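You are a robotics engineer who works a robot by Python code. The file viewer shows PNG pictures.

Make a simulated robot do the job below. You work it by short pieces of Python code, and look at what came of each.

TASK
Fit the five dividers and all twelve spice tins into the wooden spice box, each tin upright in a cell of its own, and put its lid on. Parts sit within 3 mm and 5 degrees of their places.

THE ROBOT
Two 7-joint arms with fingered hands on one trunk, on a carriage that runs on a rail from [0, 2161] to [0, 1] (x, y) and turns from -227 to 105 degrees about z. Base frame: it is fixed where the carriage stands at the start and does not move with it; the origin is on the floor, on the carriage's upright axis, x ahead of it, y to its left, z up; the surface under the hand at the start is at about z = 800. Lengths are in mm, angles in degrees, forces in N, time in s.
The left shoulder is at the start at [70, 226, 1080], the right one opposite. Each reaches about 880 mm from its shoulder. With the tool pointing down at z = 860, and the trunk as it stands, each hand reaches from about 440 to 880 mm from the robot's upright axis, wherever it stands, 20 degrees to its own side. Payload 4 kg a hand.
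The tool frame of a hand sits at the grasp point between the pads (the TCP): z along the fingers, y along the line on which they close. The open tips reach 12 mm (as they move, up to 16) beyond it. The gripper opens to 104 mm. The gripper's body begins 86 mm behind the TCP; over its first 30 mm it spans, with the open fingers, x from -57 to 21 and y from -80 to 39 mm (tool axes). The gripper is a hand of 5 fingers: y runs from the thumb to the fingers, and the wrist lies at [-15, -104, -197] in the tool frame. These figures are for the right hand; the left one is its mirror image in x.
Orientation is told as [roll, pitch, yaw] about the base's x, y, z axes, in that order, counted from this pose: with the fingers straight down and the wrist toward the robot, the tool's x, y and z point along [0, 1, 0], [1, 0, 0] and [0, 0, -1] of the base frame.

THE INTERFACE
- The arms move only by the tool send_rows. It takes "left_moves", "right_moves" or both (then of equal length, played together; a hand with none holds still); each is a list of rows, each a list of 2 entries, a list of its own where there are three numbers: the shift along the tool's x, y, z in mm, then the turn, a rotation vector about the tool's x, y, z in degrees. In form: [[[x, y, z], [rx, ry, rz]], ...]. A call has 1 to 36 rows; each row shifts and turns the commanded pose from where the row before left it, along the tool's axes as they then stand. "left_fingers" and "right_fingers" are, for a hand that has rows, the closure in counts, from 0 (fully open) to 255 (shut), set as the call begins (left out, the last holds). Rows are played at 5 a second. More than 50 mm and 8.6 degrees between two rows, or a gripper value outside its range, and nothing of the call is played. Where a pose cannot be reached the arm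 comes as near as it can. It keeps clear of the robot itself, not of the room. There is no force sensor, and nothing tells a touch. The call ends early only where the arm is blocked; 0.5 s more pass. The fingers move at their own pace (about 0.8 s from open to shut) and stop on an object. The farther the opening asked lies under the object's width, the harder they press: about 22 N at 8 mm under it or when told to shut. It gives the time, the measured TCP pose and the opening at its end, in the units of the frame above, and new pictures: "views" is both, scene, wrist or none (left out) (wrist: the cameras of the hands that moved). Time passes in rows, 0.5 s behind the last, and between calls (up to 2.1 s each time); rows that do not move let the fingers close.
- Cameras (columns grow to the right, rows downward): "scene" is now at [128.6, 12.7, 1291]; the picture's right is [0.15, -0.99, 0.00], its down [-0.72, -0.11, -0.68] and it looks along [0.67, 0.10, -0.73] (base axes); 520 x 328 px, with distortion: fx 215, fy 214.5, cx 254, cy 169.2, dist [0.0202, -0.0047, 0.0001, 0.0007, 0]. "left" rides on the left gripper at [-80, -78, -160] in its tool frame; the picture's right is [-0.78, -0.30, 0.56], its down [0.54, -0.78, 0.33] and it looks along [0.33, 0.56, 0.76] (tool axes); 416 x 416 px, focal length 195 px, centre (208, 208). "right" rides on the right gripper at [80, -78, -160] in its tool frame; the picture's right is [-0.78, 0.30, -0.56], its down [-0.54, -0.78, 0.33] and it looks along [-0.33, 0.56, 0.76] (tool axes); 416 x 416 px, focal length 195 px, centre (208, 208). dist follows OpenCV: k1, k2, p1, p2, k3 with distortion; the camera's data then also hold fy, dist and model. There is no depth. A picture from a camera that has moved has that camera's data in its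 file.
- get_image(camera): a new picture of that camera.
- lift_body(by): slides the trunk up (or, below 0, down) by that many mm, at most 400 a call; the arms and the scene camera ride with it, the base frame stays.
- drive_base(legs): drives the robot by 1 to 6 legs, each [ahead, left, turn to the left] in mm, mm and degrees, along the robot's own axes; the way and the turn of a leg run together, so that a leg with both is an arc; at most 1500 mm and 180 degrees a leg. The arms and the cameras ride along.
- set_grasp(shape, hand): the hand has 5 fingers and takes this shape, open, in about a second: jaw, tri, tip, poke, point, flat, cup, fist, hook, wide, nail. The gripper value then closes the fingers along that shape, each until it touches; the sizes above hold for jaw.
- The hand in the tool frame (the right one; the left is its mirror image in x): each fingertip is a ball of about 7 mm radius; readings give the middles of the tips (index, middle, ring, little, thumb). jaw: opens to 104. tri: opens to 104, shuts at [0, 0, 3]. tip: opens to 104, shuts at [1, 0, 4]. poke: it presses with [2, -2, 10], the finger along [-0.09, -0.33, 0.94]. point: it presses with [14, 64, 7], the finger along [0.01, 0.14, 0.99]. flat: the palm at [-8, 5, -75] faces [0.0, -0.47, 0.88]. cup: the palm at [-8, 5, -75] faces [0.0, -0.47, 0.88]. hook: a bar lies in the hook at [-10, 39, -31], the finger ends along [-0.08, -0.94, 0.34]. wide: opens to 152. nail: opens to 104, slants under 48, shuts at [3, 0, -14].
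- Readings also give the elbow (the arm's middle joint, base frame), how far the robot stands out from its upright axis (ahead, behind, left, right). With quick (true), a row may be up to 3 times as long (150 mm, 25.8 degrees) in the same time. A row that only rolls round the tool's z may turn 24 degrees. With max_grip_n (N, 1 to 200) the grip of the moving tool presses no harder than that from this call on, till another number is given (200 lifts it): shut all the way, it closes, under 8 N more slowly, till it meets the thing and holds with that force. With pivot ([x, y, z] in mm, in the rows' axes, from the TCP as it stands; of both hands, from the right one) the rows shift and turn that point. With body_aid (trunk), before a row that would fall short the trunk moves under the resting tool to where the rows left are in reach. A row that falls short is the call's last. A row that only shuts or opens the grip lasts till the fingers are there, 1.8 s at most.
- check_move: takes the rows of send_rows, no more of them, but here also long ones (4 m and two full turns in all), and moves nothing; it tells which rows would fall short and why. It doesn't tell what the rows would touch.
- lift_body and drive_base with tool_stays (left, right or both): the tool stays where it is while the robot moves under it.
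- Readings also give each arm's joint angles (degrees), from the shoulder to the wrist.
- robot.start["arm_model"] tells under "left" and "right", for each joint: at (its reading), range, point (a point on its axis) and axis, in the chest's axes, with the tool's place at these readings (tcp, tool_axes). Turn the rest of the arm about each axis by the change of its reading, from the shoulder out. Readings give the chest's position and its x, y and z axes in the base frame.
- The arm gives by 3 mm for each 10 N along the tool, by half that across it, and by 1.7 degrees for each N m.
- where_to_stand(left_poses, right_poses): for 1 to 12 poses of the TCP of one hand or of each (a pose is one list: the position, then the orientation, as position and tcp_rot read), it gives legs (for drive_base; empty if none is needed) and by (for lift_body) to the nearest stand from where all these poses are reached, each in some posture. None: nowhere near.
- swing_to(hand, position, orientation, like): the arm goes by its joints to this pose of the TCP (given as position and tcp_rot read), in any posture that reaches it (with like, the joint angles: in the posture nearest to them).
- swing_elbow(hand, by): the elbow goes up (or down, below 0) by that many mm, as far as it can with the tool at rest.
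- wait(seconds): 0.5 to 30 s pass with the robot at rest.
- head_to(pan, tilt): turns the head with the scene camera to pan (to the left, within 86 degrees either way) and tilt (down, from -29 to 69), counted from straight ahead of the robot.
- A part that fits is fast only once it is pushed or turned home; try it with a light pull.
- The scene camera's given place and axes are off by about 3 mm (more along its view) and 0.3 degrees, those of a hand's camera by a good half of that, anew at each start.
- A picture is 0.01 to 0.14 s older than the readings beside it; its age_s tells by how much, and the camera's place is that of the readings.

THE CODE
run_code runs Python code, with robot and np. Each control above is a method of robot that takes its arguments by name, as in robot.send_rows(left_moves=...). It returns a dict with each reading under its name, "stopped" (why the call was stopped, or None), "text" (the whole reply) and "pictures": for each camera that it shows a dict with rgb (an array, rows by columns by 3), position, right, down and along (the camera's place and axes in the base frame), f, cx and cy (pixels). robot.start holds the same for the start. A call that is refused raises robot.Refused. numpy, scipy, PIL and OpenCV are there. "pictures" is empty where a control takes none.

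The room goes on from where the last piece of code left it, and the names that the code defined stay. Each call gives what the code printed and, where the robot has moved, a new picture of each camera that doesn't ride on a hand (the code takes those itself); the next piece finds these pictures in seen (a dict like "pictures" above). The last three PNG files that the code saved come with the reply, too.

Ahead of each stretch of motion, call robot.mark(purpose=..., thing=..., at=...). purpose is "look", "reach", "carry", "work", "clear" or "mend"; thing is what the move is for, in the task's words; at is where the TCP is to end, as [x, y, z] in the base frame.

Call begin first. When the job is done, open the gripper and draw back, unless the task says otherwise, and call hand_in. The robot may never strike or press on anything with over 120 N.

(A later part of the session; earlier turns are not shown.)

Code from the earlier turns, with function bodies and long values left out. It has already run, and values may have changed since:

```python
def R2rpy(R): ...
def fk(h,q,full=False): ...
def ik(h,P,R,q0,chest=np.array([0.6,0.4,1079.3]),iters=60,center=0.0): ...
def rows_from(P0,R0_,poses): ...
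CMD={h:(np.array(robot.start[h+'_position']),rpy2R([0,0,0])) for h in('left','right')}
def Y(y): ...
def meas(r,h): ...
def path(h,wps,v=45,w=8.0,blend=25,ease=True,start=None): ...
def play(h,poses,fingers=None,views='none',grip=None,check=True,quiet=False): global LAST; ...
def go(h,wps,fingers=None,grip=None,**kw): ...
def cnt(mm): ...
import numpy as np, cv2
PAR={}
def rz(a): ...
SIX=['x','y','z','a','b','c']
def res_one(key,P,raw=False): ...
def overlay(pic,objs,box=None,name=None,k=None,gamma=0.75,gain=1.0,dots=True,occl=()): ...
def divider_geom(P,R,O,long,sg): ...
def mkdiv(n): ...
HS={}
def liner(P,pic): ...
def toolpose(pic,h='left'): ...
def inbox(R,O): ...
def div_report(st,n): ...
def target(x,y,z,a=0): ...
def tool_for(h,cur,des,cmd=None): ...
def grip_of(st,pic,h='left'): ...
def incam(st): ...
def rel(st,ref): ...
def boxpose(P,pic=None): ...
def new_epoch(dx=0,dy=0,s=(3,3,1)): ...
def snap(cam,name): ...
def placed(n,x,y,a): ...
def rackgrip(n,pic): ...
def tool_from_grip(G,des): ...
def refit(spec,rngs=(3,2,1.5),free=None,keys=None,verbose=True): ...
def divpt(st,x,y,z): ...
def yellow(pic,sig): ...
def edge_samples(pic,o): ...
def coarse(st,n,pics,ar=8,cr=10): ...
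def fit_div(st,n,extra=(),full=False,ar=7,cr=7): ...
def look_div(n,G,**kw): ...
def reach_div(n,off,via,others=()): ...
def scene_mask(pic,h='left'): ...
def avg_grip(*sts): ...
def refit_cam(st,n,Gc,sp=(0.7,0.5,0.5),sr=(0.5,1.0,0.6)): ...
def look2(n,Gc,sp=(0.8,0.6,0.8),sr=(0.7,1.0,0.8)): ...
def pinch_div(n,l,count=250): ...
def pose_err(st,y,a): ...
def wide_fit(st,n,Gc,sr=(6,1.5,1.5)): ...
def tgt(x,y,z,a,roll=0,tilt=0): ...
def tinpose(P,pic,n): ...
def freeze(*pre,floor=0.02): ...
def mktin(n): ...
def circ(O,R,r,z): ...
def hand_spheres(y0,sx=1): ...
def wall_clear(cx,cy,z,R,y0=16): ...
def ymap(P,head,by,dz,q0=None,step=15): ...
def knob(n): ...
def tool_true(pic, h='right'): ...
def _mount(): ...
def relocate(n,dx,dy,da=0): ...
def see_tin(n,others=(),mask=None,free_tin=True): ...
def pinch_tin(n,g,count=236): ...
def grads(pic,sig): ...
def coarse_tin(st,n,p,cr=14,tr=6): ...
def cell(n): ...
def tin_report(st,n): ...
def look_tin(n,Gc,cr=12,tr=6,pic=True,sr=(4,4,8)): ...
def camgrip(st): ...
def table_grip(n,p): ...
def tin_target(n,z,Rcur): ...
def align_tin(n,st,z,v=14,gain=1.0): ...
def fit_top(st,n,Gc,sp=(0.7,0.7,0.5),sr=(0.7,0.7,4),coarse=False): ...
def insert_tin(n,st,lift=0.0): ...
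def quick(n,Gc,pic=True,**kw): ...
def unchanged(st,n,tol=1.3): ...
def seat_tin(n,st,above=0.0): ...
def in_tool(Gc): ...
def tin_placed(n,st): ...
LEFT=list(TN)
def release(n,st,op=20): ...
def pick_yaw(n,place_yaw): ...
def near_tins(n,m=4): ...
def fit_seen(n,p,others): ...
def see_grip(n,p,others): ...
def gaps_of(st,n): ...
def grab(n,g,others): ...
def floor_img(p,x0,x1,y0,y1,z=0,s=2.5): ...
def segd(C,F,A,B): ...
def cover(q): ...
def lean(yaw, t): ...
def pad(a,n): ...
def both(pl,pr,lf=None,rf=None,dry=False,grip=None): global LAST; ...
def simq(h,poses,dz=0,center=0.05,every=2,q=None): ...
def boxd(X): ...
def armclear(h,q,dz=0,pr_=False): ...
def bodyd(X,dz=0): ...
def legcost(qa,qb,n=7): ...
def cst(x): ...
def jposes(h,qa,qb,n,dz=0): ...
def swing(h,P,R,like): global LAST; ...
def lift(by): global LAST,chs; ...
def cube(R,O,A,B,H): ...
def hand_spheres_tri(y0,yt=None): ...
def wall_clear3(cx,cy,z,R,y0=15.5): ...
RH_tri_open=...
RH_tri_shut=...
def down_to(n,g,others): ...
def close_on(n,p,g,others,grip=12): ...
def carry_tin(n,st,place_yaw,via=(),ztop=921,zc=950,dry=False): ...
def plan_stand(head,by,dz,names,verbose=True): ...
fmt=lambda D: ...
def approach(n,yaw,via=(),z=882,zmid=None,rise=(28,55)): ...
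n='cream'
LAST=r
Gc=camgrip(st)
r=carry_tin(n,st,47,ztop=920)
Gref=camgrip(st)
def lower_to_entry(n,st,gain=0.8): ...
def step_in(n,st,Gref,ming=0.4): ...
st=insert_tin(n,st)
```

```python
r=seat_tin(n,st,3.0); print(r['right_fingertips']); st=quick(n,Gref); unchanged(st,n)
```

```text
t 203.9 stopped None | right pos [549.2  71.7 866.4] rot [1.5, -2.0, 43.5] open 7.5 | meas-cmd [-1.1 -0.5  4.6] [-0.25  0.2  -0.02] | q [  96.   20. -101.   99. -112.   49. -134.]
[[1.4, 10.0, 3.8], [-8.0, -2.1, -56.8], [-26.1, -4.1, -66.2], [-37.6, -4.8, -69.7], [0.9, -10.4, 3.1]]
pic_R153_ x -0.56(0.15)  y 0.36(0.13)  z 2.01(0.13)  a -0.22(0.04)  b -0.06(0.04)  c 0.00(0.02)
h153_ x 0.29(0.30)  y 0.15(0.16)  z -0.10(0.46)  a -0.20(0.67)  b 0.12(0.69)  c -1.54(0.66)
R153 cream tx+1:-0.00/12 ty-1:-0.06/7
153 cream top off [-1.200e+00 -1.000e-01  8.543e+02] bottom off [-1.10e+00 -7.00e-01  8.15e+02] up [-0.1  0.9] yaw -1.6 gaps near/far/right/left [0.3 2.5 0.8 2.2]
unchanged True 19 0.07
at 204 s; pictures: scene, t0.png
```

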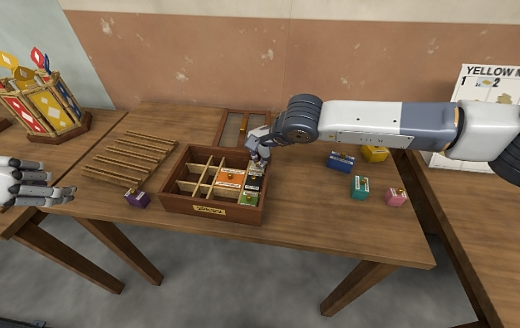

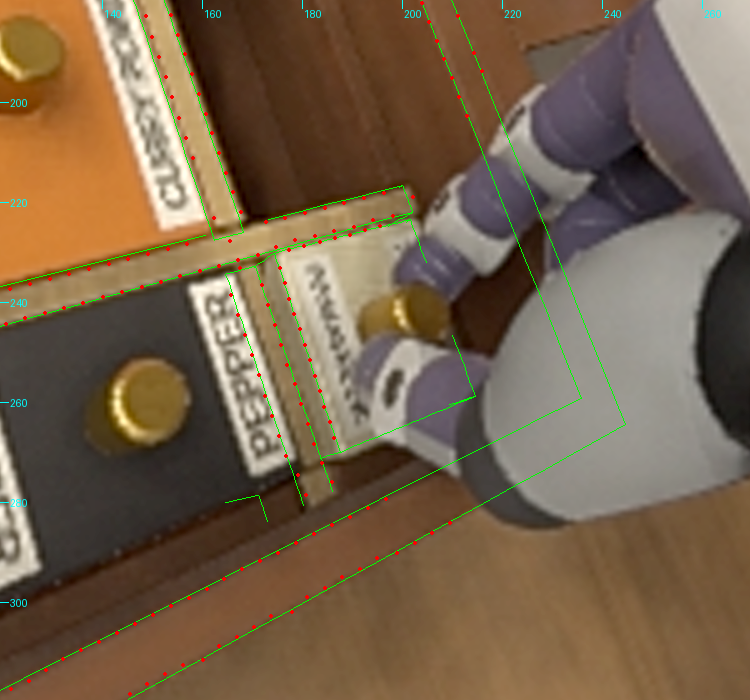

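```python
r=release(n,st,17); print(r['right_fingertips'])
st=quick(n,Gref,sp=(1.5,1.5,4),sr=(1,1,4))
for hd,by,dz in[(33,120,40),(36,90,50),(30,150,50),(35,130,70)]:
    print(hd,by,dz); plan_stand(hd,by,dz,LEFT)
    print('  lid pick',fmt(ymap([769,159,830],hd,by,dz)),'\n  lid up',fmt(ymap([769,159,930],hd,by,dz)),'\n  lid place',fmt(ymap([488,166,900],hd,by,dz)))
```

```text
t 205.5 stopped None | right pos [549.2  71.7 866.5] rot [1.5, -2.0, 43.5] open 14.3 | meas-cmd [-1.1 -0.5  4.7] [-0.25  0.2  -0.02] | q [  96.   20. -101.   99. -112.   49. -134.]
[[0.4, 15.6, 4.2], [-8.1, -4.2, -49.5], [-25.7, -6.4, -57.2], [-36.9, -8.3, -63.5], [0.7, -15.7, 3.1]]
pic_R154_ x -0.57(0.15)  y 0.35(0.13)  z 1.87(0.13)  a -0.23(0.04)  b -0.06(0.04)  c 0.00(0.02)
h154_ x 0.52(1.19)  y 0.09(0.42)  z -2.09(2.22)  a -0.11(0.90)  b 0.07(0.99)  c -0.09(0.61)
R154 cream tx+1:0.01/12 ty-1:0.00/8
154 cream top off [-1.400e+00 -1.000e-01  8.523e+02] bottom off [-1.300e+00 -8.000e-01  8.131e+02] up [-0.  1.] yaw -0.2 gaps near/far/right/left [0.6 3.3 1.1 2.7]
33 120 40
   brown place -35 pick -71 margins (20, 20) wall 4
   purple place -55 pick 27 margins (26, 17) wall 10
   red place -105 pick -2 margins (22, 12) wall 6
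   yellow place -20 pick -4 margins (14, 20) wall 18
   grey place -50 pick -8 margins (18, 15) wall 45
   teal place -85 pick -2 margins (11, 9) wall 3
   pink place -95 pick -183 margins (20, 8) wall 9
   blue place -95 pick -110 margins (1, 7) wall 9
  lid pick -90:13 -75:18 -60:23 -45:28 -30:34 -15:36 0:35 15:39 30:29 45:2 
  lid up -90:6 -75:11 -60:16 -45:22 -30:27 -15:34 0:42 15:44 30:25 
  lid place -195:29 -180:23 -165:19 -150:15 -135:13 -120:12 -105:12 -90:12 -75:13 -60:14 -45:15 -30:14 -15:9 0:6 15:3 30:3 45:5 60:8 75:6
36 90 50
   brown place -35 pick -71 margins (19, 19) wall 4
   purple place -55 pick 27 margins (28, 17) wall 10
   red place -95 pick 8 margins (12, 13) wall 11
   yellow place -20 pick -4 margins (18, 20) wall 18
   grey place -45 pick -3 margins (17, 15) wall 44
   teal place -85 pick -2 margins (9, 9) wall 3
   pink place -95 pick -183 margins (20, 8) wall 9
   blue place -95 pick -110 margins (1, 7) wall 9
  lid pick -90:13 -75:18 -60:23 -45:28 -30:34 -15:35 0:34 15:38 30:33 45:6 
  lid up -90:6 -75:11 -60:16 -45:21 -30:27 -15:34 0:42 15:45 30:28 45:4 
  lid place -195:31 -180:25 -165:20 -150:16 -135:14 -120:12 -105:12 -90:13 -75:14 -60:15 -45:15 -30:16 -15:11 0:7 15:5 30:4 45:5 60:8 75:12
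30 150 50
   brown place -35 pick -71 margins (22, 19) wall 4
   purple place -55 pick 27 margins (22, 17) wall 10
   red place -105 pick -2 margins (18, 12) wall 6
   yellow place -25 pick -9 margins (20, 19) wall 16
   grey place -50 pick -8 margins (14, 15) wall 45
   teal place -85 pick -2 margins (13, 10) wall 3
   pink place -95 pick -183 margins (22, 9) wall 9
   blue place -95 pick -110 margins (2, 8) wall 9
  lid pick -90:14 -75:19 -60:24 -45:30 -30:36 -15:35 0:35 15:41 30:26 
  lid up -90:7 -75:13 -60:18 -45:23 -30:29 -15:36 0:43 15:43 30:22 
  lid place -195:29 -180:23 -165:18 -150:15 -135:13 -120:12 -105:12 -90:13 -75:14 -60:15 -45:15 -30:12 -15:8 0:4 15:3 30:3 45:5 60:9 75:1
35 130 70
   brown place -50 pick -86 margins (13, 18) wall 8
   purple place -55 pick 27 margins (22, 16) wall 10
   red place -105 pick -2 margins (22, 12) wall 6
   yellow place -25 pick -9 margins (19, 18) wall 16
   grey place -50 pick -8 margins (18, 14) wall 45
   teal place -120 pick -37 margins (11, 7) wall 5
   pink place -95 pick -183 margins (22, 9) wall 9
   blue place -95 pick -110 margins (4, 8) wall 9
  lid pick -90:15 -75:20 -60:24 -45:30 -30:36 -15:33 0:32 15:37 30:31 45:1 
  lid up -105:2 -90:8 -75:13 -60:18 -45:23 -30:28 -15:35 0:40 15:45 30:25 
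  lid place -195:31 -180:25 -165:20 -150:16 -135:14 -120:13 -105:13 -90:13 -75:13 -60:14 -45:14 -30:12 -15:7 0:4 15:2 30:2 45:4 60:7 75:5
at 205 s; pictures: scene, t1.png
```

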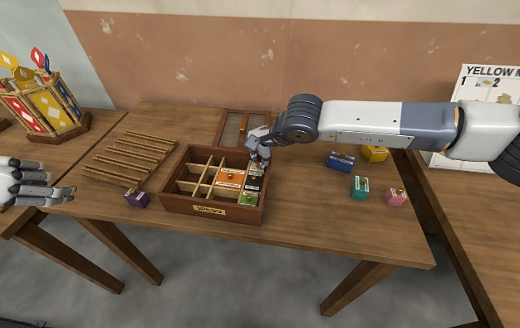

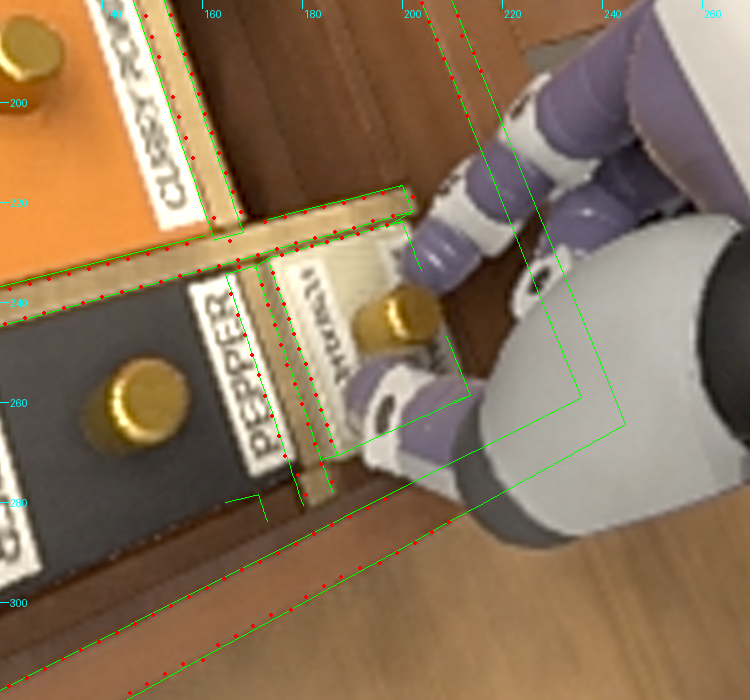

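```python
for hd,by,dz in[(40,75,50),(43,65,55)]:
    print(hd,by,dz); plan_stand(hd,by,dz,LEFT)
    print('  blue pick',fmt(ymap(np.r_[knob('blue')[:2],853],hd,by,dz)),'\n  up',fmt(ymap(np.r_[knob('blue')[:2],945],hd,by,dz)))
    print('  teal pick',fmt(ymap(np.r_[knob('teal')[:2],853],hd,by,dz)),'\n  up',fmt(ymap(np.r_[knob('teal')[:2],945],hd,by,dz)))
    print('  pink pick',fmt(ymap(np.r_[knob('pink')[:2],853],hd,by,dz)),'\n  up',fmt(ymap(np.r_[knob('pink')[:2],945],hd,by,dz)))
    print('  lid pick',fmt(ymap([769,159,830],hd,by,dz)),'\n  lid up',fmt(ymap([769,159,930],hd,by,dz)),'\n  lid place',fmt(ymap([488,166,900],hd,by,dz)))
print(LAST['text'])
```

```text
40 75 50
   brown place -50 pick -86 margins (13, 17) wall 8
   purple place -55 pick 27 margins (28, 16) wall 10
   red place -95 pick 8 margins (14, 12) wall 11
   yellow place -20 pick -4 margins (18, 18) wall 18
   grey place -45 pick -3 margins (19, 14) wall 44
   teal place -120 pick -37 margins (6, 5) wall 5
   pink place -95 pick -183 margins (18, 7) wall 9
   blue place -95 pick -110 margins (21, 6) wall 9
  blue pick -195:26 -180:25 -165:25 -150:27 -135:27 -120:27 -105:29 -90:33 -75:30 -60:27 -45:24 -30:22 -15:22 0:24 15:26 30:21 45:18 60:18 75:18 90:18 105:14 120:8 135:2 
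  up -195:19 -180:18 -165:19 -150:20 -135:20 -120:20 -105:21 -90:22 -75:24 -60:26 -45:22 -30:20 -15:20 0:20 15:19
  teal pick -195:31 -180:30 -165:30 -150:29 -135:28 -120:28 -105:24 -90:19 -75:14 -60:10 -45:8 -30:7 -15:9 0:12 15:13 30:14 45:15 60:16 75:16 90:17 105:10 120:3 
  up -195:21 -180:21 -165:20 -150:19 -135:18 -120:18 -105:18 -90:17 -75:12 -60:8 -45:6 -30:5 -15:7 0:5 15:4
  pink pick -195:29 -180:28 -165:28 -150:27 -135:26 -120:26 -105:25 -90:20 -75:16 -60:14 -45:13 -30:10 -15:7 0:7 15:10 30:13 45:16 60:19 75:19 90:13 105:7 
  up -195:19 -180:18 -165:17 -150:17 -135:16 -120:16 -105:15 -90:14 -75:12 -60:9 -45:4
  lid pick -90:12 -75:17 -60:22 -45:27 -30:33 -15:35 0:33 15:36 30:35 45:9 
  lid up -90:5 -75:10 -60:15 -45:20 -30:25 -15:32 0:40 15:44 30:30 45:6 
  lid place -195:32 -180:25 -165:20 -150:16 -135:13 -120:12 -105:12 -90:12 -75:13 -60:13 -45:14 -30:14 -15:10 0:6 15:4 30:3 45:4 60:7 75:11
43 65 55
   brown place -50 pick -86 margins (12, 16) wall 8
   purple place -55 pick 27 margins (27, 15) wall 10
   red place -95 pick 8 margins (15, 11) wall 11
   yellow place -20 pick -4 margins (18, 17) wall 18
   grey place -45 pick -3 margins (22, 13) wall 44
   teal place -120 pick -37 margins (5, 5) wall 5
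   pink place -95 pick -183 margins (17, 7) wall 9
   blue place -95 pick -110 margins (21, 6) wall 9
  blue pick -195:27 -180:26 -165:27 -150:28 -135:30 -120:30 -105:31 -90:33 -75:31 -60:26 -45:23 -30:21 -15:21 0:23 15:25 30:22 45:19 60:19 75:19 90:20 105:15 120:8 135:2 
  up -195:20 -180:20 -165:20 -150:21 -135:21 -120:21 -105:21 -90:22 -75:24 -60:24 -45:21 -30:19 -15:19 0:17 15:16
  teal pick -195:30 -180:30 -165:29 -150:29 -135:28 -120:28 -105:23 -90:18 -75:13 -60:9 -45:7 -30:7 -15:8 0:10 15:10 30:13 45:14 60:16 75:17 90:18 105:11 120:4 
  up -195:20 -180:20 -165:19 -150:19 -135:18 -120:18 -105:18 -90:16 -75:11 -60:7 -45:5 -30:4 -15:4
  pink pick -195:28 -180:27 -165:27 -150:26 -135:25 -120:24 -105:23 -90:20 -75:16 -60:13 -45:12 -30:7 -15:3 0:4 15:8 30:13 45:16 60:19 75:17 90:12 105:6 
  up -195:18 -180:17 -165:16 -150:16 -135:15 -120:14 -105:13 -90:11 -75:9 -60:5
  lid pick -90:12 -75:17 -60:21 -45:26 -30:32 -15:34 0:32 15:35 30:36 45:10 
  lid up -90:5 -75:10 -60:15 -45:19 -30:25 -15:31 0:39 15:43 30:31 45:8 
  lid place -195:33 -180:26 -165:21 -150:16 -135:14 -120:12 -105:11 -90:11 -75:12 -60:13 -45:13 -30:13 -15:10 0:6 15:3 30:2 45:3 60:6 75:10
t: 205.5
left_position: [329.9, 451.3, 951.3]
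left_tcp_rot: [40.2, 0.2, -100.1]
left_opening: 57.4
left_shape: tri
left_fingertips: [[-9.1, 36.1, 4.0], [9.5, 36.5, 3.7], [24.9, -6.9, -55.1], [35.5, -9.4, -60.8], [-0.5, -36.7, 3.1]]
left_joint angles: [95.9, 119.7, -87.5, 115.7, 137.9, -74.7, -121.3]
left_elbow: [-80.8, 532.3, 1067.1]
right_position: [549.2, 71.7, 866.5]
right_tcp_rot: [1.5, -2.0, 43.5]
right_opening: 14.3
right_shape: tip
right_fingertips: [[0.4, 15.6, 4.2], [-8.1, -4.2, -49.5], [-25.7, -6.4, -57.2], [-36.9, -8.3, -63.5], [0.7, -15.7, 3.1]]
right_joint angles: [95.8, 20.3, -100.6, 98.7, -112.1, 49.4, -133.9]
right_elbow: [394.8, -325.1, 1109.1]
right joints allow a turn about the tool's z of: [160.0, -20.0]
trunk travel left (down, up): [-575.0, 365.0]
robot x, y, heading: [-1.4, 4.3, 0.1]
stands out: [608.0, 228.0, 2380.0, 388.0]
chest position: [-1.8, 1.0, 1079.4]
chest axes: [[1.0, 0.0, 0.0], [0.0, 1.0, 0.0], [0.0, 0.0, 1.0]]
head pan, tilt: [8.8, 47.1]
at 205 s; pictures: none, as the robot has not moved
```

```python
robot.mark(purpose='clear',thing='cream spice tin',at=[549.,72.,921.])
r=robot.lift_body(by=55); LAST=r; print(r['right_position'],r['chest position'],r['stopped'])
for h in('left','right'): CMD[h]=(CMD[h][0]+[0,0,55],CMD[h][1])
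K=knob('pink'); robot.mark(purpose='reach',thing='pink spice tin',at=[float(K[0]),float(K[1]),853.])
pr=path('right',[(np.array([545.,-20,945]),Y(-10)),(np.array([535.,-150,950]),Y(-80)),(np.array([525.,-270,940]),Y(-150))],v=45,w=8.2)
qr=simq('right',pr,dz=55,every=4,center=0.02)
print(len(pr),robot.check_move(right_moves=rows_from(*CMD['right'],pr))['text'])
```

```text
[549.4, 71.8, 920.7] [1.0, 1.8, 1131.1] None
0 [550.  66. 919.] [  96.   21. -101.  100. -115.   51. -129.] el [ 393. -326. 1165.] wr [ 477.  -21. 1111.] 0.0
4 [547.  11. 936.] [ 100.   22. -101.  107. -122.   73.  -95.] el [ 389. -333. 1185.] wr [ 444.  -21. 1132.] 0.0
8 [543. -47. 946.] [ 103.   21. -103.  107. -116.   92.  -69.] el [ 387. -328. 1202.] wr [ 442.  -17. 1143.] 0.0
12 [ 538. -108.  948.] [ 105.   21. -106.  103. -104.  104.  -45.] el [ 384. -329. 1214.] wr [ 469.  -28. 1146.] 0.0
16 [ 534. -167.  949.] [ 107.   23. -111.   95.  -90.  109.  -24.] el [ 378. -340. 1223.] wr [ 518.  -62. 1146.] 0.0
20 [ 529. -223.  944.] [ 108.   27. -116.   86.  -75.  111.   -5.] el [ 369. -361. 1223.] wr [ 572. -126. 1141.] 0.0
24 [ 525. -270.  940.] [ 108.   32. -119.   78.  -64.  111.   10.] el [ 357. -388. 1216.] wr [ 608. -205. 1137.] 0.0
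25 every row is in reach
right fingertips at the last pose, as now bent (base frame): [[511.0, -278.0, 941.0], [523.0, -261.0, 992.0], [518.0, -245.0, 1001.0], [514.0, -235.0, 1007.0], [538.0, -262.0, 942.0]]
at 207 s; pictures: scene
```

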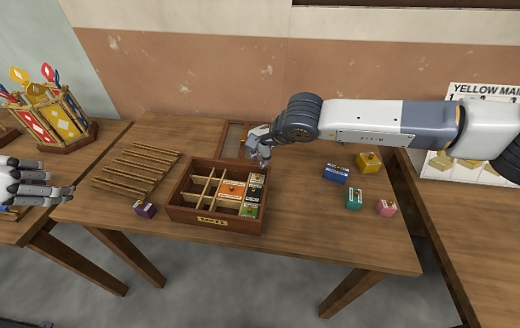

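```python
r=play('right',pr)
r=robot.set_grasp(shape='tri',hand='right'); LAST=r
RH_tip_open,RH_tip_shut=RH_tri_open,RH_tri_shut; PC=np.array([0.2,0.0])
r=robot.drive_base(legs=[[0,66,0],[0,0,40]],tool_stays='right'); LAST=r; print(r['text'])
```

```text
t 212.1 stopped None | right pos [ 524.5 -271.2  943. ] rot [-0.1, 0.3, -150.0] open 14.4 | meas-cmd [-0.5 -1.2  3. ] [ 0.24 -0.21  0.  ] | q [ 110.   31. -122.   78.  -63.  110.    9.]
t: 218.1
left_position: [161.1, 600.6, 1004.5]
left_tcp_rot: [40.2, 0.2, -80.6]
left_opening: 57.4
left_shape: tri
left_fingertips: [[-9.1, 36.1, 4.0], [9.5, 36.5, 3.7], [24.9, -6.9, -55.1], [35.5, -9.4, -60.8], [-0.5, -36.7, 3.1]]
left_joint angles: [95.5, 119.7, -86.8, 115.7, 138.2, -74.9, -121.2]
left_elbow: [-252.6, 539.8, 1119.0]
right_position: [521.7, -274.9, 944.0]
right_tcp_rot: [0.1, 0.0, -150.5]
right_opening: 103.8
right_shape: tri
right_fingertips: [[8.5, 58.5, 2.6], [-9.2, 59.4, 4.1], [-24.8, -7.1, -55.7], [-36.2, -9.6, -61.6], [0.1, -59.8, 2.3]]
right_joint angles: [130.0, 71.1, -138.6, 95.8, -73.6, 115.6, 8.9]
right_elbow: [345.7, -384.2, 1197.6]
trunk travel left (down, up): [-627.0, 313.0]
robot x, y, heading: [-2.5, 65.2, 19.6]
stands out: [889.0, 228.0, 2224.0, 612.0]
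chest position: [0.5, 65.9, 1132.0]
chest axes: [[0.943, 0.3329, 0.0001], [-0.3329, 0.943, 0.0001], [0.0, -0.0002, 1.0]]
head pan, tilt: [8.8, 47.1]
cut short: leg 2
at 218 s; pictures: scene
```

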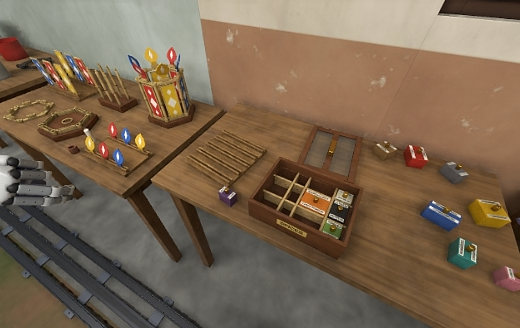

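```python
def base_of(r):
    x,y,hd=r['robot x, y, heading']; A=np.array(r['chest axes']); return np.array(r['chest position']),np.degrees(np.arctan2(A[0,1],A[0,0]))
def ikw(h,P,R,q,base,iters=10,center=0.0):
    c,hd=base; Rz=rz(-hd); q,e,a,mg=ik(h,Rz@(np.array(P)-c),Rz@R,q,np.zeros(3),iters=iters,center=center)
    pts=fk(h,q,True)[2]@rz(hd).T+c; return q,e,a,mg,pts
def manifold(h,P,R,q0,base,n=12,step=6):
    out=[]
    q0=ikw(h,P,R,q0,base,40)[0]
    for sg in(1,-1):
        q=q0.copy(); prev=None
        for i in range(n):
            p,r_,pts,axs=fk(h,q,True); J=np.r_[np.cross(axs,p-pts).T/200,axs.T]; v=np.linalg.svd(J)[2][-1]
            if prev is None: v=v*sg*np.sign(v[0]+1e-9)
            elif v@prev<0: v=-v
            prev=v; q,e,a,mg,pts=ikw(h,P,R,q+v*step*2,base,6)
            if e>1 or a>0.5: break
            out.append((sg*(i+1),q.round(),pts[3].round(),round(mg)))
    return sorted(out,key=lambda o:o[0])
B40=(np.array([0,66,1132.]),40.); qn=np.array(LAST['right_joint angles'])
for o in manifold('right',[520.6,-297,900],Y(-183),qn,B40)[::2]: print(o)
print()
for o in manifold('right',target(*cell('pink'),930,0)[1],Y(-95),[110,20,-100,110,-110,100,-40],B40)[::2]: print(o)
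```

```text
(-12, array([-26., 136., -58.,  93., -13.,  72., -18.]), array([ 443., -180., 1337.]), 11)
(-10, array([-12., 130., -57.,  93., -27.,  76.,  -6.]), array([ 413., -234., 1331.]), 17)
(-8, array([  3., 124., -58.,  93., -39.,  83.,   4.]), array([ 385., -284., 1309.]), 23)
(-6, array([ 21., 119., -62.,  93., -50.,  91.,  12.]), array([ 361., -324., 1275.]), 24)
(-4, array([ 39., 115., -70.,  93., -58.,  98.,  18.]), array([ 344., -352., 1235.]), 17)
(-2, array([ 58., 113., -79.,  93., -65., 106.,  22.]), array([ 332., -368., 1195.]), 9)
(1, array([ 82., 112., -92.,  93., -72., 115.,  26.]), array([ 322., -378., 1146.]), 0)
(3, array([ 82., 112., -92.,  93., -72., 115.,  26.]), array([ 322., -378., 1146.]), 0)
(5, array([ 82., 112., -92.,  93., -72., 115.,  26.]), array([ 322., -378., 1146.]), 0)
(7, array([ 82., 112., -92.,  93., -72., 115.,  26.]), array([ 322., -378., 1146.]), 0)
(9, array([ 82., 112., -92.,  93., -72., 115.,  26.]), array([ 322., -378., 1146.]), 0)
(11, array([ 82., 112., -92.,  93., -72., 115.,  26.]), array([ 322., -378., 1146.]), 0)

(-12, array([ 103.,   34., -110.,   88.,  -75.,  115.,    6.]), array([ 530.,  -10., 1189.]), 0)
(-10, array([ 103.,   34., -110.,   88.,  -75.,  115.,    6.]), array([ 530.,  -10., 1189.]), 0)
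(-8, array([ 103.,   34., -110.,   88.,  -75.,  115.,    6.]), array([ 530.,  -10., 1189.]), 0)
(-6, array([ 103.,   34., -110.,   88.,  -75.,  115.,    6.]), array([ 530.,  -10., 1189.]), 0)
(-4, array([ 103.,   34., -110.,   88.,  -75.,  115.,    6.]), array([ 530.,  -10., 1189.]), 0)
(-2, array([ 103.,   34., -110.,   88.,  -75.,  115.,    6.]), array([ 530.,  -10., 1189.]), 0)
(1, array([ 108.,   32., -119.,   88.,  -70.,  110.,    4.]), array([ 523.,   -3., 1217.]), 5)
(3, array([ 118.,   26., -134.,   88.,  -61.,  100.,   -0.]), array([ 502.,   18., 1265.]), 13)
(5, array([ 124.,   19., -147.,   88.,  -51.,   92.,   -6.]), array([ 475.,   44., 1300.]), 0)
(7, array([ 124.,   19., -147.,   88.,  -52.,   92.,   -6.]), array([ 475.,   43., 1300.]), 0)
(9, array([ 124.,   19., -147.,   88.,  -52.,   92.,   -6.]), array([ 475.,   43., 1300.]), 0)
(11, array([ 124.,   19., -147.,   88.,  -52.,   92.,   -6.]), array([ 475.,   43., 1300.]), 0)
at 218 s; pictures: none, as the robot has not moved
```

```python
def sync(r=None):
    r=r or LAST
    for h in('left','right'): CMD[h]=meas(r,h)
sync(); BASE=base_of(LAST); print(BASE)
import re
def chk2(seq,stand=None,h='right'):
    # seq of world (x,y,z,yaw); stand=(heading,y,chest z) to pretend
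    c0,h0=BASE
    if stand is None: D=np.eye(3); T=lambda P:np.array(P,float)
    else:
        c1=np.array([c0[0],stand[1],stand[2]]); D=rz(h0-stand[0]); T=lambda P:c0+D@(np.array(P,float)-c1)
    poses=[(T(s[:3]),D@Y(s[3])) for s in seq]
    t=robot.check_move(**{h+'_moves':rows_from(*CMD[h],poses)})['text']
    return 'ok' if 'every row is in reach' in t else t.split('\n')[0][28:150]
def seq_for(k,pick,place):
    K=knob(k); C=target(*cell(k),0,0)[1]; m=(K+C)/2
    return [(K[0],K[1],915,pick),(K[0],K[1],852,pick),(K[0],K[1],925,pick),(m[0],m[1],950,(pick+place)/2),(C[0],C[1],946,place),(C[0],C[1],862,place),(C[0],C[1],920,place)]
for stand in[None,(28,66,1132),(35,66,1132),(35,66,1180),(20,66,1200),(20,160,1180)]:
    print(stand)
    for k,a,b in[('pink',-183,-95),('blue',-105,-90),('teal',-185,-88)]: print('  ',k,chk2(seq_for(k,a,b),stand))
```

```text
(array([5.000e-01, 6.590e+01, 1.132e+03]), np.float64(19.444166338084887))
None
   pink ok
   blue ok
   teal ok
(28, 66, 1132)
   pink  row 1, 2, 5, 6, 7 (row 1: joint 3, 6 at its end (1 is at the shoulder); short by 79.0 mm and 28.0 degrees; another postur
   blue ok
   teal ok
(35, 66, 1132)
   pink  row 1, 2, 3, 4 (row 1: joint 3, 6 at its end (1 is at the shoulder); short by 164.0 mm and 41.0 degrees; another posture 
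   blue ok
   teal  row 1, 2, 5, 6, 7 (row 1: joint 3, 6 at its end (1 is at the shoulder); short by 68.0 mm and 31.0 degrees; another postur
(35, 66, 1180)
   pink  row 1, 2, 3, 4 (row 1: joint 3, 6 at its end (1 is at the shoulder); short by 160.0 mm and 37.0 degrees; another posture 
   blue ok
   teal ok
(20, 66, 1200)
   pink ok
   blue ok
   teal ok
(20, 160, 1180)
   pink ok
   blue ok
   teal ok
at 218 s; pictures: scene
```

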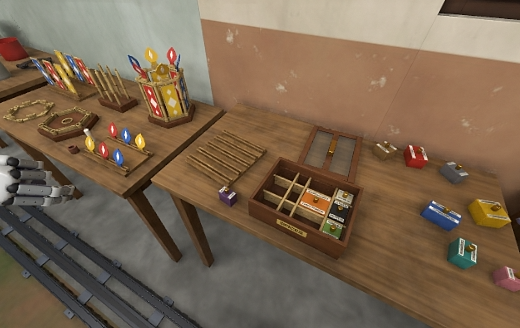

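```python
for cz in(1132,1190):
  B=(np.array([0.5,66,cz]),19.44)
  for k,y in[('pink',-95),('pink',-105),('blue',-90),('teal',-88),('teal',-120)]:
    o=[]
    for z in(864,905,940):
        M=manifold('right',target(*cell(k),z,0)[1],Y(y),[115,20,-125,80,-65,105,0],B,n=7,step=4); b=max(M,key=lambda m:m[3]) if M else None
        o.append((b[3],b[1][[2,3,5]],b[2][2]) if b else None)
    print(cz,k,y,o)
for stand in[None,(20,66,1190),(30,66,1132),(40,66,1132)]:
    print(stand)
    for k,a,b in[('brown',-86,-50),('brown',-71,-35),('red',8,-95),('red',-17,60),('grey',-3,-45),('yellow',-4,-20),('purple',27,-55)]: print('  ',k,a,b,chk2(seq_for(k,a,b),stand)[:90])
    print('   lid',chk2([(769,159,880,-86),(769,159,825,-86),(769,159,915,-86),(630,160,920,-44),(488,166,920,-2),(488,166,890,-2)],stand)[:90])
```

```text
1132 pink -95 [(15, array([-129.,   60.,  100.]), np.float64(1191.0)), (14, array([-132.,   61.,  101.]), np.float64(1227.0)), (12, array([-131.,   61.,  103.]), np.float64(1246.0))]
1132 pink -105 [(13, array([-134.,   55.,  100.]), np.float64(1192.0)), (12, array([-133.,   56.,  103.]), np.float64(1217.0)), (10, array([-137.,   57.,  104.]), np.float64(1246.0))]
1132 blue -90 [(17, array([-130.,   77.,   95.]), np.float64(1218.0)), (16, array([-128.,   78.,   99.]), np.float64(1241.0)), (15, array([-132.,   78.,   98.]), np.float64(1274.0))]
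1132 teal -88 [(9, array([-129.,   47.,  103.]), np.float64(1170.0)), (10, array([-127.,   49.,  105.]), np.float64(1195.0)), (9, array([-131.,   49.,  106.]), np.float64(1224.0))]
1132 teal -120 [(3, array([-136.,   23.,  112.]), np.float64(1129.0)), (2, array([-142.,   26.,  113.]), np.float64(1163.0)), (0, array([-146.,   27.,  115.]), np.float64(1185.0))]
1190 pink -95 [(16, array([-131.,   56.,   96.]), np.float64(1211.0)), (16, array([-130.,   59.,   99.]), np.float64(1238.0)), (14, array([-133.,   61.,   99.]), np.float64(1271.0))]
1190 pink -105 [(16, array([-131.,   51.,   99.]), np.float64(1201.0)), (14, array([-130.,   54.,  101.]), np.float64(1229.0)), (13, array([-133.,   56.,  102.]), np.float64(1261.0))]
1190 blue -90 [(17, array([-123.,   73.,   98.]), np.float64(1211.0)), (16, array([-131.,   76.,   94.]), np.float64(1265.0)), (18, array([-129.,   77.,   97.]), np.float64(1286.0))]
1190 teal -88 [(10, array([-116.,   42.,  105.]), np.float64(1162.0)), (9, array([-120.,   46.,  106.]), np.float64(1199.0)), (10, array([-128.,   48.,  104.]), np.float64(1240.0))]
1190 teal -120 [None, (3, array([-137.,   20.,  112.]), np.float64(1172.0)), (3, array([-141.,   25.,  112.]), np.float64(1204.0))]
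None
   brown -86 -50  row 1, 2, 3, 4 (row 1: joint 4 at its end (1 is at the shoulder); short by 85.0 mm and 13
   brown -71 -35  row 1, 2, 3 (row 1: the arm is stretched; short by 47.0 mm and 9.0 degrees; another postu
   red 8 -95 ok
   red -17 60 ok
   grey -3 -45 ok
   yellow -4 -20 ok
   purple 27 -55 ok
   lid  row 1, 2, 3, 4 (row 1: joint 4 at its end (1 is at the shoulder); short by 88.0 mm and 11
(20, 66, 1190)
   brown -86 -50  row 1, 2, 3, 4 (row 1: the arm is stretched; short by 88.0 mm and 13.0 degrees; another p
   brown -71 -35  row 1, 2, 3 (row 1: the arm is stretched; short by 50.0 mm and 9.0 degrees; another postu
   red 8 -95 ok
   red -17 60 ok
   grey -3 -45 ok
   yellow -4 -20 ok
   purple 27 -55 ok
   lid  row 1, 2, 3, 4 (row 1: the arm is stretched; short by 94.0 mm and 12.0 degrees; another p
(30, 66, 1132)
   brown -86 -50  row 1, 2, 3 (row 1: the arm is stretched; short by 25.0 mm and 4.0 degrees; another postu
   brown -71 -35 ok
   red 8 -95 ok
   red -17 60 ok
   grey -3 -45 ok
   yellow -4 -20 ok
   purple 27 -55 ok
   lid  row 1, 2, 3 (row 1: the arm is stretched; short by 22.0 mm and 3.0 degrees; another postu
(40, 66, 1132)
   brown -86 -50 ok
   brown -71 -35 ok
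   red 8 -95 ok
   red -17 60  row 5, 6, 7 (row 5: joint 4 at its end (1 is at the shoulder); short by 49.0 mm and 7.0 d
   grey -3 -45 ok
   yellow -4 -20  row 1 (row 1: joint 3, 6 at its end (1 is at the shoulder); short by 199.0 mm and 106.0 d
   purple 27 -55 ok
   lid ok
at 218 s; pictures: scene
```

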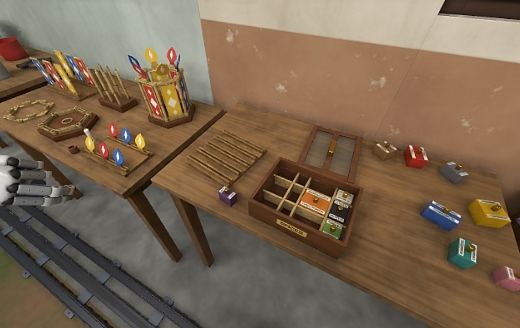

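```python
n='pink'; yaw=pick_yaw(n,-95); print(yaw); K=knob(n)
robot.mark(purpose='reach',thing='pink spice tin',at=[float(K[0]),float(K[1]),853.])
r=go('right',[(np.r_[K[:2],908],Y(yaw)),(np.r_[K[:2],882],Y(yaw))],v=[25,16],w=7,fingers=cnt(28))
OT=['teal','blue','yellow']; p,g=see_tin(n,OT)
overlay(p,[n]+OT+['box'],k=3,name='a.png')
```

```text
-182.73473117857617
t 220.1 stopped None | right pos [ 522.4 -295.1  881.7] rot [0.3, 0.0, 177.6] open 28.9 | meas-cmd [ 1.4  1.9 -0.3] [-0.3   0.01  0.33] | q [ 112.   76. -126.   84.  -66.  108.   28.]
R155 knob base in tool [-0.69  2.67 43.7 ]
pink_ x 521.20(0.21)  y -296.47(0.21)  a 90.73(0.72)  A 34.40(0.28)  B 28.50(0.26)
pic_R155_ x 0.83(0.30)  y -2.00(0.32)  z -0.35(0.34)  a -0.14(0.06)  b -0.04(0.06)  c -0.04(0.06)
R155 pink lo+1:-0.31/1 ty+1:-0.09/1 lo-1:0.13/4 le-1+1:0.02/1 le-1-1:-0.64/1 ty-1:-0.21/1 bx-1:-0.62/4 by-1:0.17/5 v-1+1:-0.36/2
at 220 s; pictures: scene, a.png
```

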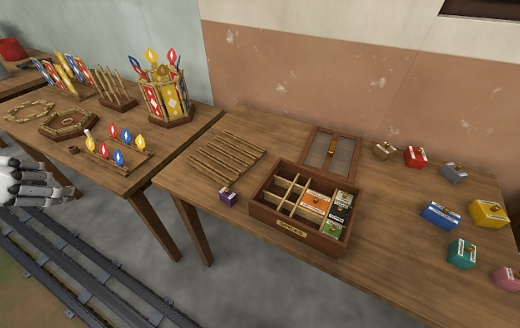

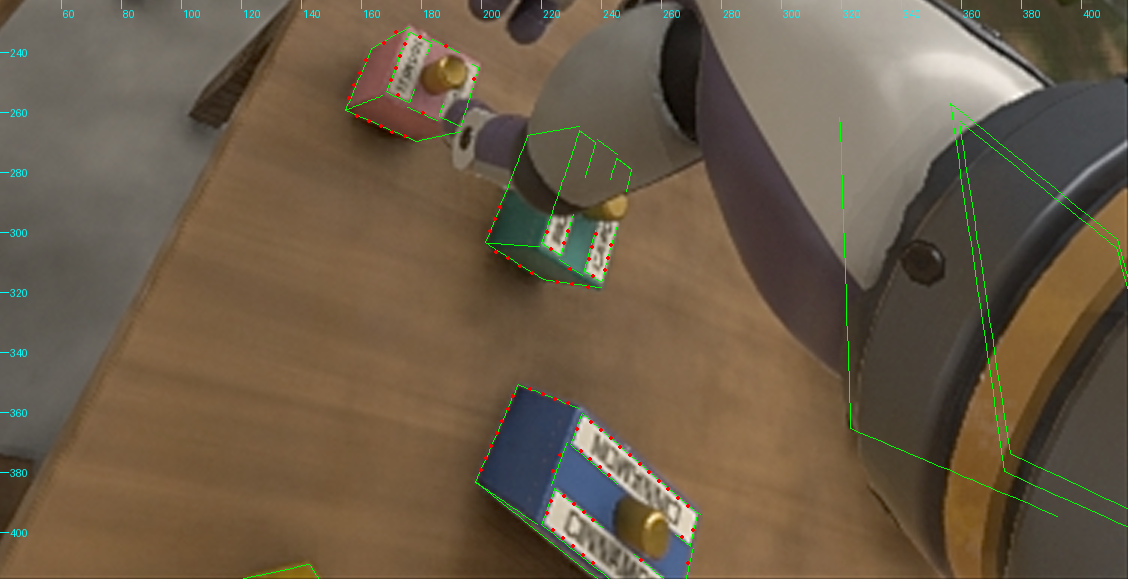

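```python
def carry_tin(n,st,place_yaw,via=(),ztop=920,zc=948,dry=False):
    R,O=HS[st](PAR); Pc,Rc=CMD['right']; y0=(R2rpy(Rc)[2]+250)%360-250
    Rt,Ot=tin_target(n,ztop,rz(place_yaw-y0)@R)
    a=np.degrees(np.arctan2(*(Rt@R.T)[1::-1,0])); dy=place_yaw-y0; a=(a-dy+180)%360-180+dy
    Pt,Rtt=tool_true('R'+st); D=rz(a); Pd=Ot+D@(Pt-O); Rd=D@Rc; print('place pose',Pd.round(1),R2rpy(Rd).round(1),'turn',round(a))
    robot.mark(purpose='carry',thing=n+' spice tin',at=[float(Pd[0]),float(Pd[1]),864.])
    P1=np.r_[Pc[:2],920]; P2=np.r_[Pd[:2],max(zc-4,Pd[2]+6)]
    mids=[(np.r_[(P1+(P2-P1)*f)[:2],zc],rz(a*fa)@Rc) for f,fa in((0.25,0.3),(0.6,0.7))] if not via else [(np.array(w[:3],float),Y(w[3])) for w in via]
    u=P2-mids[-1][0]; u[2]=0; L=np.linalg.norm(u); u/=L
    wps=[(np.r_[Pc[:2],Pc[2]+18],Rc),(P1,Rc)]+mids+[(np.r_[(P2-u*min(30,L/2))[:2],zc],Rd),(P2,Rd),(Pd,Rd)]
    v=[12,30]+[40]*len(mids)+[40,20,14]
    if dry: return path('right',wps,v=v,w=7.8)
    return go('right',wps,v=v,w=7.8)
p,g,ok=down_to(n,g,OT)
if ok: st=close_on(n,p,g,OT,grip=12)
```

```text
t 221.4 stopped None | right pos [ 518.6 -296.6  853.7] rot [0.2, 0.0, 177.6] open 28.8 | meas-cmd [ 0.2 -0.6  0.8] [-0.2   0.01  0.33] | q [ 108.   76. -127.   84.  -66.  104.   27.]
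R156 knob base in tool [ 0.06  0.1  14.68]
pink_ x 521.42(0.21)  y -296.78(0.23)  a 90.50(0.78)  A 34.40(0.28)  B 28.50(0.26)
pic_R156_ x 0.60(0.29)  y -1.64(0.32)  z -0.27(0.30)  a -0.10(0.06)  b 0.02(0.06)  c -0.04(0.06)
R156 pink lo+1:-0.39/2 ty+1:-0.02/1 lo-1:0.55/4 le-1+1:-0.01/1 le-1-1:-0.83/1 bx-1:-0.32/5 by-1:0.06/5 v-1+1:0.45/3
there True 22
t 223.2 stopped None | right pos [ 518.6 -296.7  854.2] rot [0.2, 0.0, 177.6] open 6.4 | meas-cmd [ 0.2 -0.7  1.3] [-0.2   0.01  0.33] | q [ 108.   76. -127.   84.  -67.  104.   27.]
[[9.8, 10.7, 4.3], [-9.5, 8.1, 3.0], [-24.5, -6.7, -57.8], [-36.3, -8.5, -63.8], [0.1, -10.9, 3.5]]
h157_ x 0.41(0.15)  y 1.48(0.35)  z 0.06(0.30)  a -1.88(0.58)  b 1.09(0.32)  c -4.97(0.76)
in tool [array([-0.2,  1.4, 13.9]), array([-0.5,  1.8])]
at 223 s; pictures: scene, b.png, a.png
```

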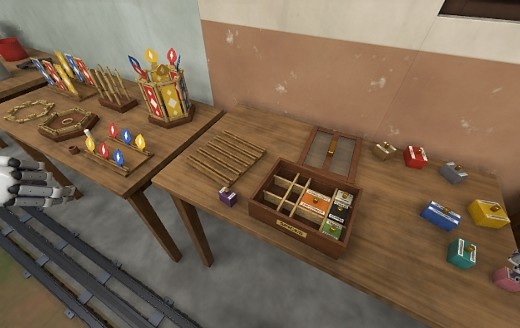

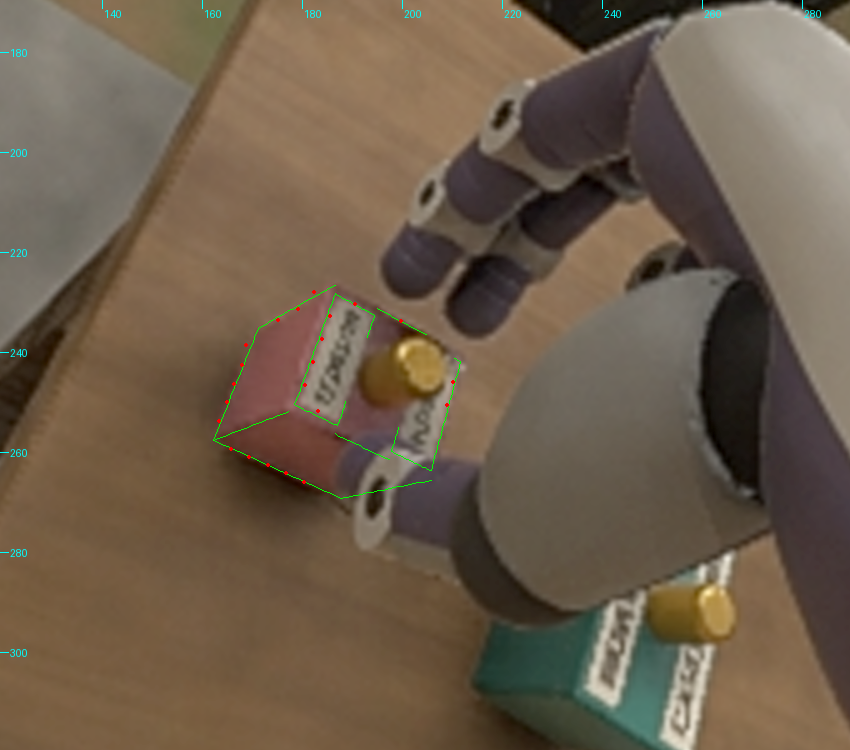

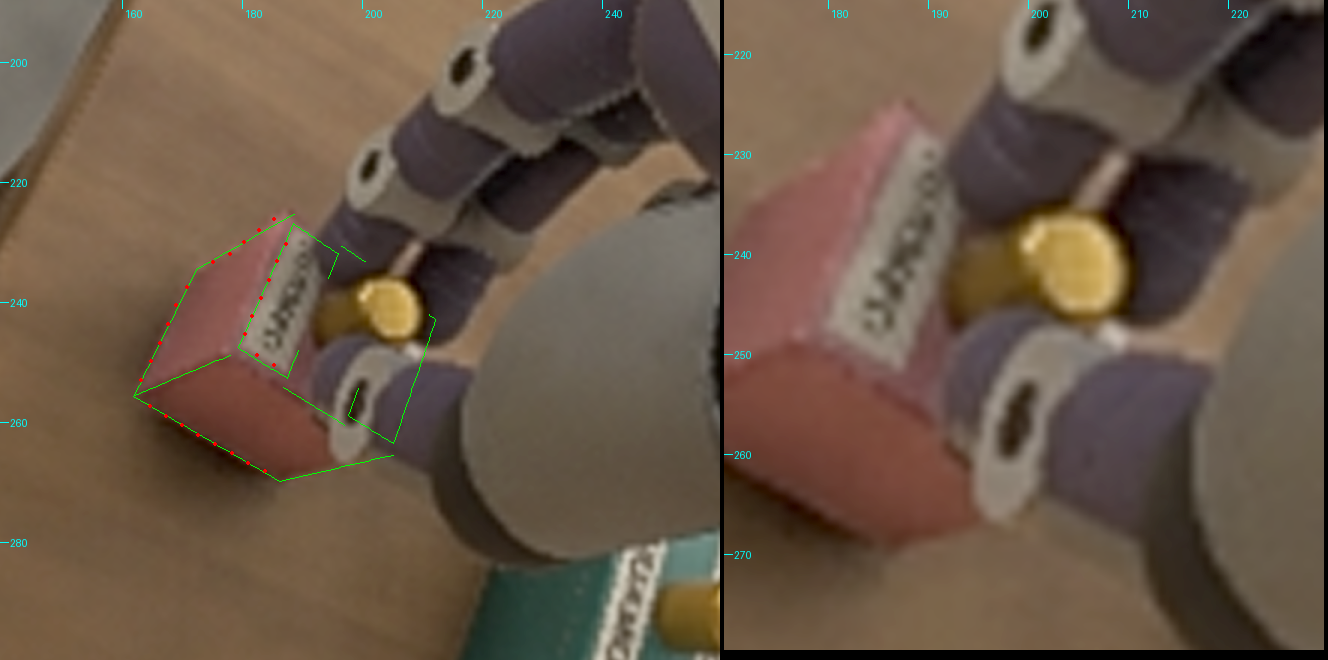

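```python
Gc=camgrip(st); r=carry_tin(n,st,-97,ztop=920); print(r['right_fingertips'],r['right_elbow'])
st,res=look_tin(n,Gc,tr=9); Gref=camgrip(st); print(in_tool(Gref))
```

```text
place pose [551.8 200.1 935.1] [  0.    0.  -89.8] turn 93
t 227.7 stopped None | right pos [551.2 200.2 935.7] rot [-0.1, -0.3, -89.8] open 2.8 | meas-cmd [-0.6  0.1  0.6] [-0.3   0.1  -0.02] | q [ 105.   -1. -118.   64.  -72.  110.  -14.]
[[7.8, 9.7, 5.2], [-9.0, 5.1, 3.5], [-25.1, -4.8, -65.2], [-36.8, -5.5, -70.0], [-0.2, -8.5, 3.7]] [444.0, 9.3, 1213.3]
coarse [35.7 -6.   0.   0.   0.  -1.5]
h158_ x -0.70(0.31)  y 0.48(0.40)  z 0.30(0.88)  a -4.28(0.37)  b -0.82(0.33)  c 0.00(0.61)
pic_R158_ x 2.22(0.25)  y 1.10(0.29)  z 0.72(0.32)  a 0.04(0.06)  b -0.07(0.06)  c -0.10(0.04)
R158 pink lo-1:0.07/6 le-1-1:0.00/2 bx-1:-0.04/6 by-1:0.04/8 v-1+1:-0.07/5
158 pink top off [  1.8   1.4 921.9] bottom off [  1.8   5.5 882.9] up [ 0. -6.] yaw -0.0 gaps near/far/right/left [ 3.8  0.2  7.5 -3.5]
(array([ 0.43697175,  1.91804482, 13.64391823]), array([0.16492666, 6.08568583]))
at 228 s; pictures: scene, t2.png
```

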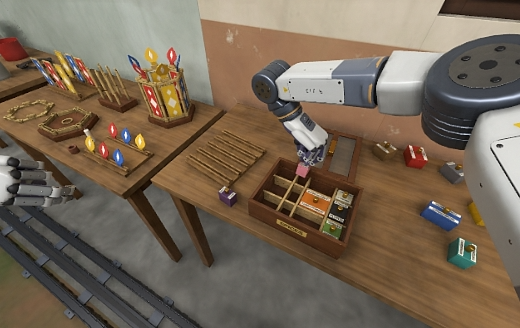

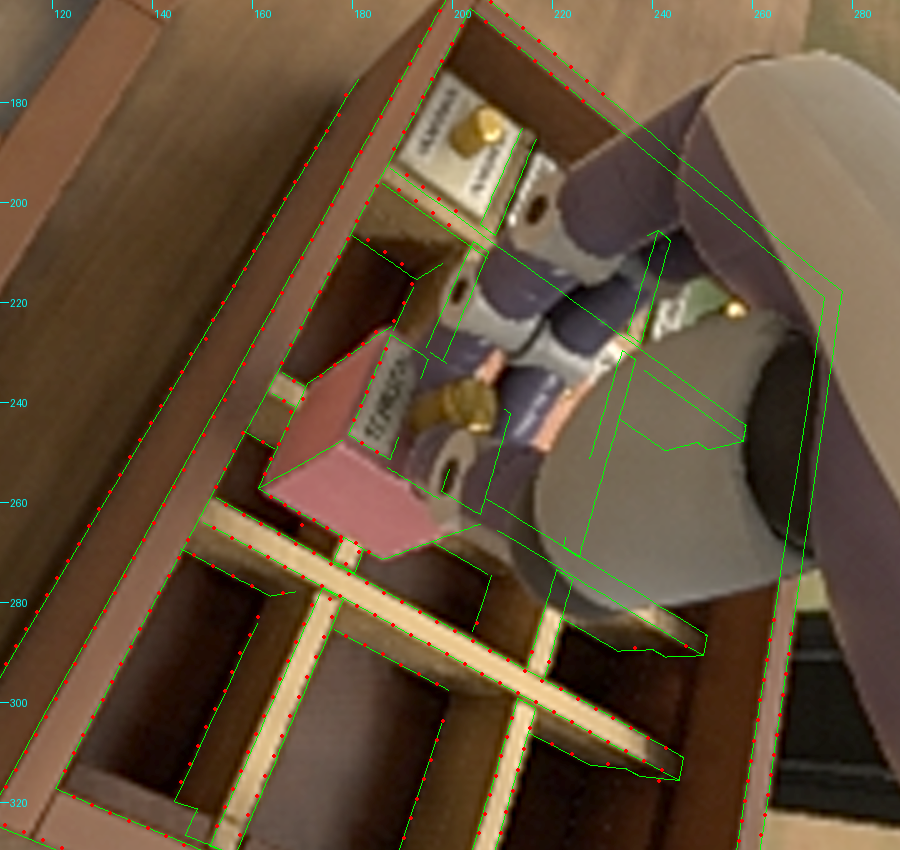

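```python
st,ins=step_in(n,st,Gref); print(LAST['right_elbow'])
```

```text
t 229.1 stopped None | right pos [548.  199.2 904.8] rot [0.3, -4.8, -89.8] open 2.7 | meas-cmd [-1.9  0.1  1.2] [-0.02 -0.41  0.01] | q [ 100.   -3. -116.   60.  -77.  114.  -14.]
[[7.8, 9.7, 5.2], [-9.0, 5.1, 3.5], [-25.1, -4.8, -65.2], [-36.8, -5.5, -70.0], [-0.2, -8.5, 3.7]]
pic_R159_ x 1.74(0.19)  y 1.52(0.22)  z 1.18(0.31)  a 0.08(0.06)  b 0.02(0.06)  c 0.06(0.03)
h159_ x 0.07(0.21)  y -0.10(0.35)  z -0.02(0.46)  a 0.05(0.69)  b -0.04(0.69)  c -0.61(1.03)
R159 pink lo-1:0.03/6 le-1-1:0.00/2
159 pink top off [-5.000e-01 -1.300e+00  8.915e+02] bottom off [-2.000e-01 -4.000e-01  8.522e+02] up [-0.4 -1.3] yaw -0.6 gaps near/far/right/left [1.7 2.  1.3 2.1]
unchanged False 8 0.09
NOT INSERTED
[446.3, 23.1, 1178.3]
at 229 s; pictures: scene, t0.png
```

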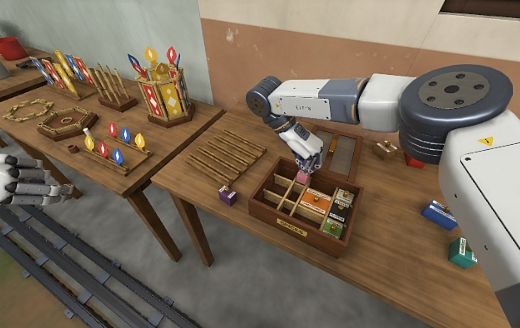

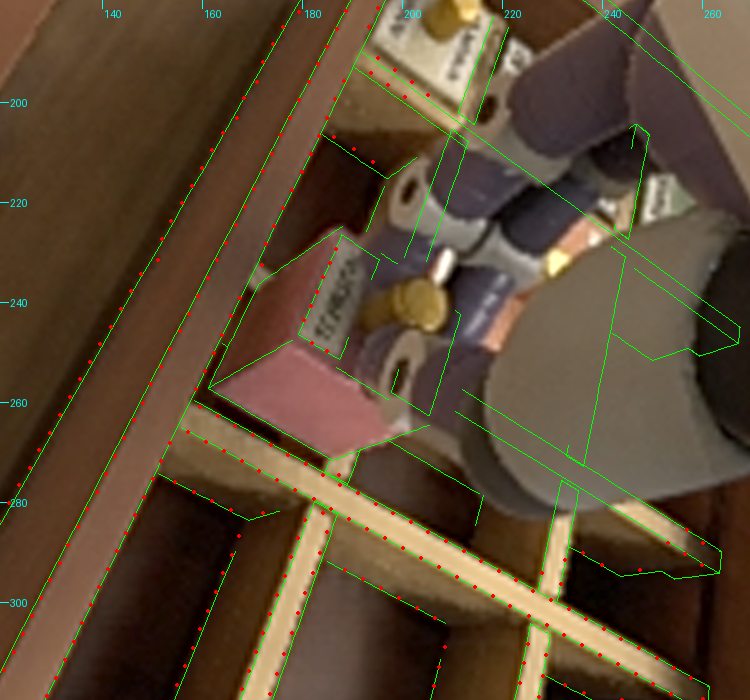

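```python
def unchanged(st,n,tol=1.3):
    g=np.array([PAR['h%s_%s'%(st,k)] for k in SIX]); r=res_one(('R'+st,n),PAR,True)
    ok=np.abs(g[:3]).max()<tol and np.abs(g[3:5]).max()<1.5 and abs(g[5])<3.5 and len(r)>=7 and np.median(np.abs(r))<0.45
    print('unchanged',ok,len(r),np.median(np.abs(r)).round(2)); return ok
st=insert_tin(n,st); print(LAST['right_fingertips']); unchanged(st,n)
```

```text
t 230.4 stopped None | right pos [548.3 199.8 890.3] rot [-0.2, -5.0, -89.2] open 2.4 | meas-cmd [-1.9  0.1  0.2] [-0.22  0.08  0.  ] | q [  96.   -3. -113.   59.  -82.  115.  -14.]
pic_R160_ x 1.53(0.16)  y 1.81(0.19)  z 1.20(0.29)  a 0.04(0.05)  b -0.07(0.06)  c -0.03(0.03)
h160_ x -0.02(0.21)  y -0.03(0.35)  z -0.01(0.46)  a 0.03(0.69)  b -0.04(0.69)  c -0.06(1.03)
R160 pink lo-1:0.00/6 le-1-1:-0.00/2
160 pink top off [ 0.000e+00 -2.000e-01  8.769e+02] bottom off [-0.000e+00  5.000e-01  8.377e+02] up [ 0.1 -1. ] yaw -0.2 gaps near/far/right/left [1.9 2.  2.3 1.4]
[[7.8, 9.7, 5.2], [-9.0, 5.1, 3.5], [-25.1, -4.8, -65.2], [-36.8, -5.5, -70.0], [-0.2, -8.5, 3.7]]
unchanged True 8 0.08
at 230 s; pictures: scene, t1.png
```

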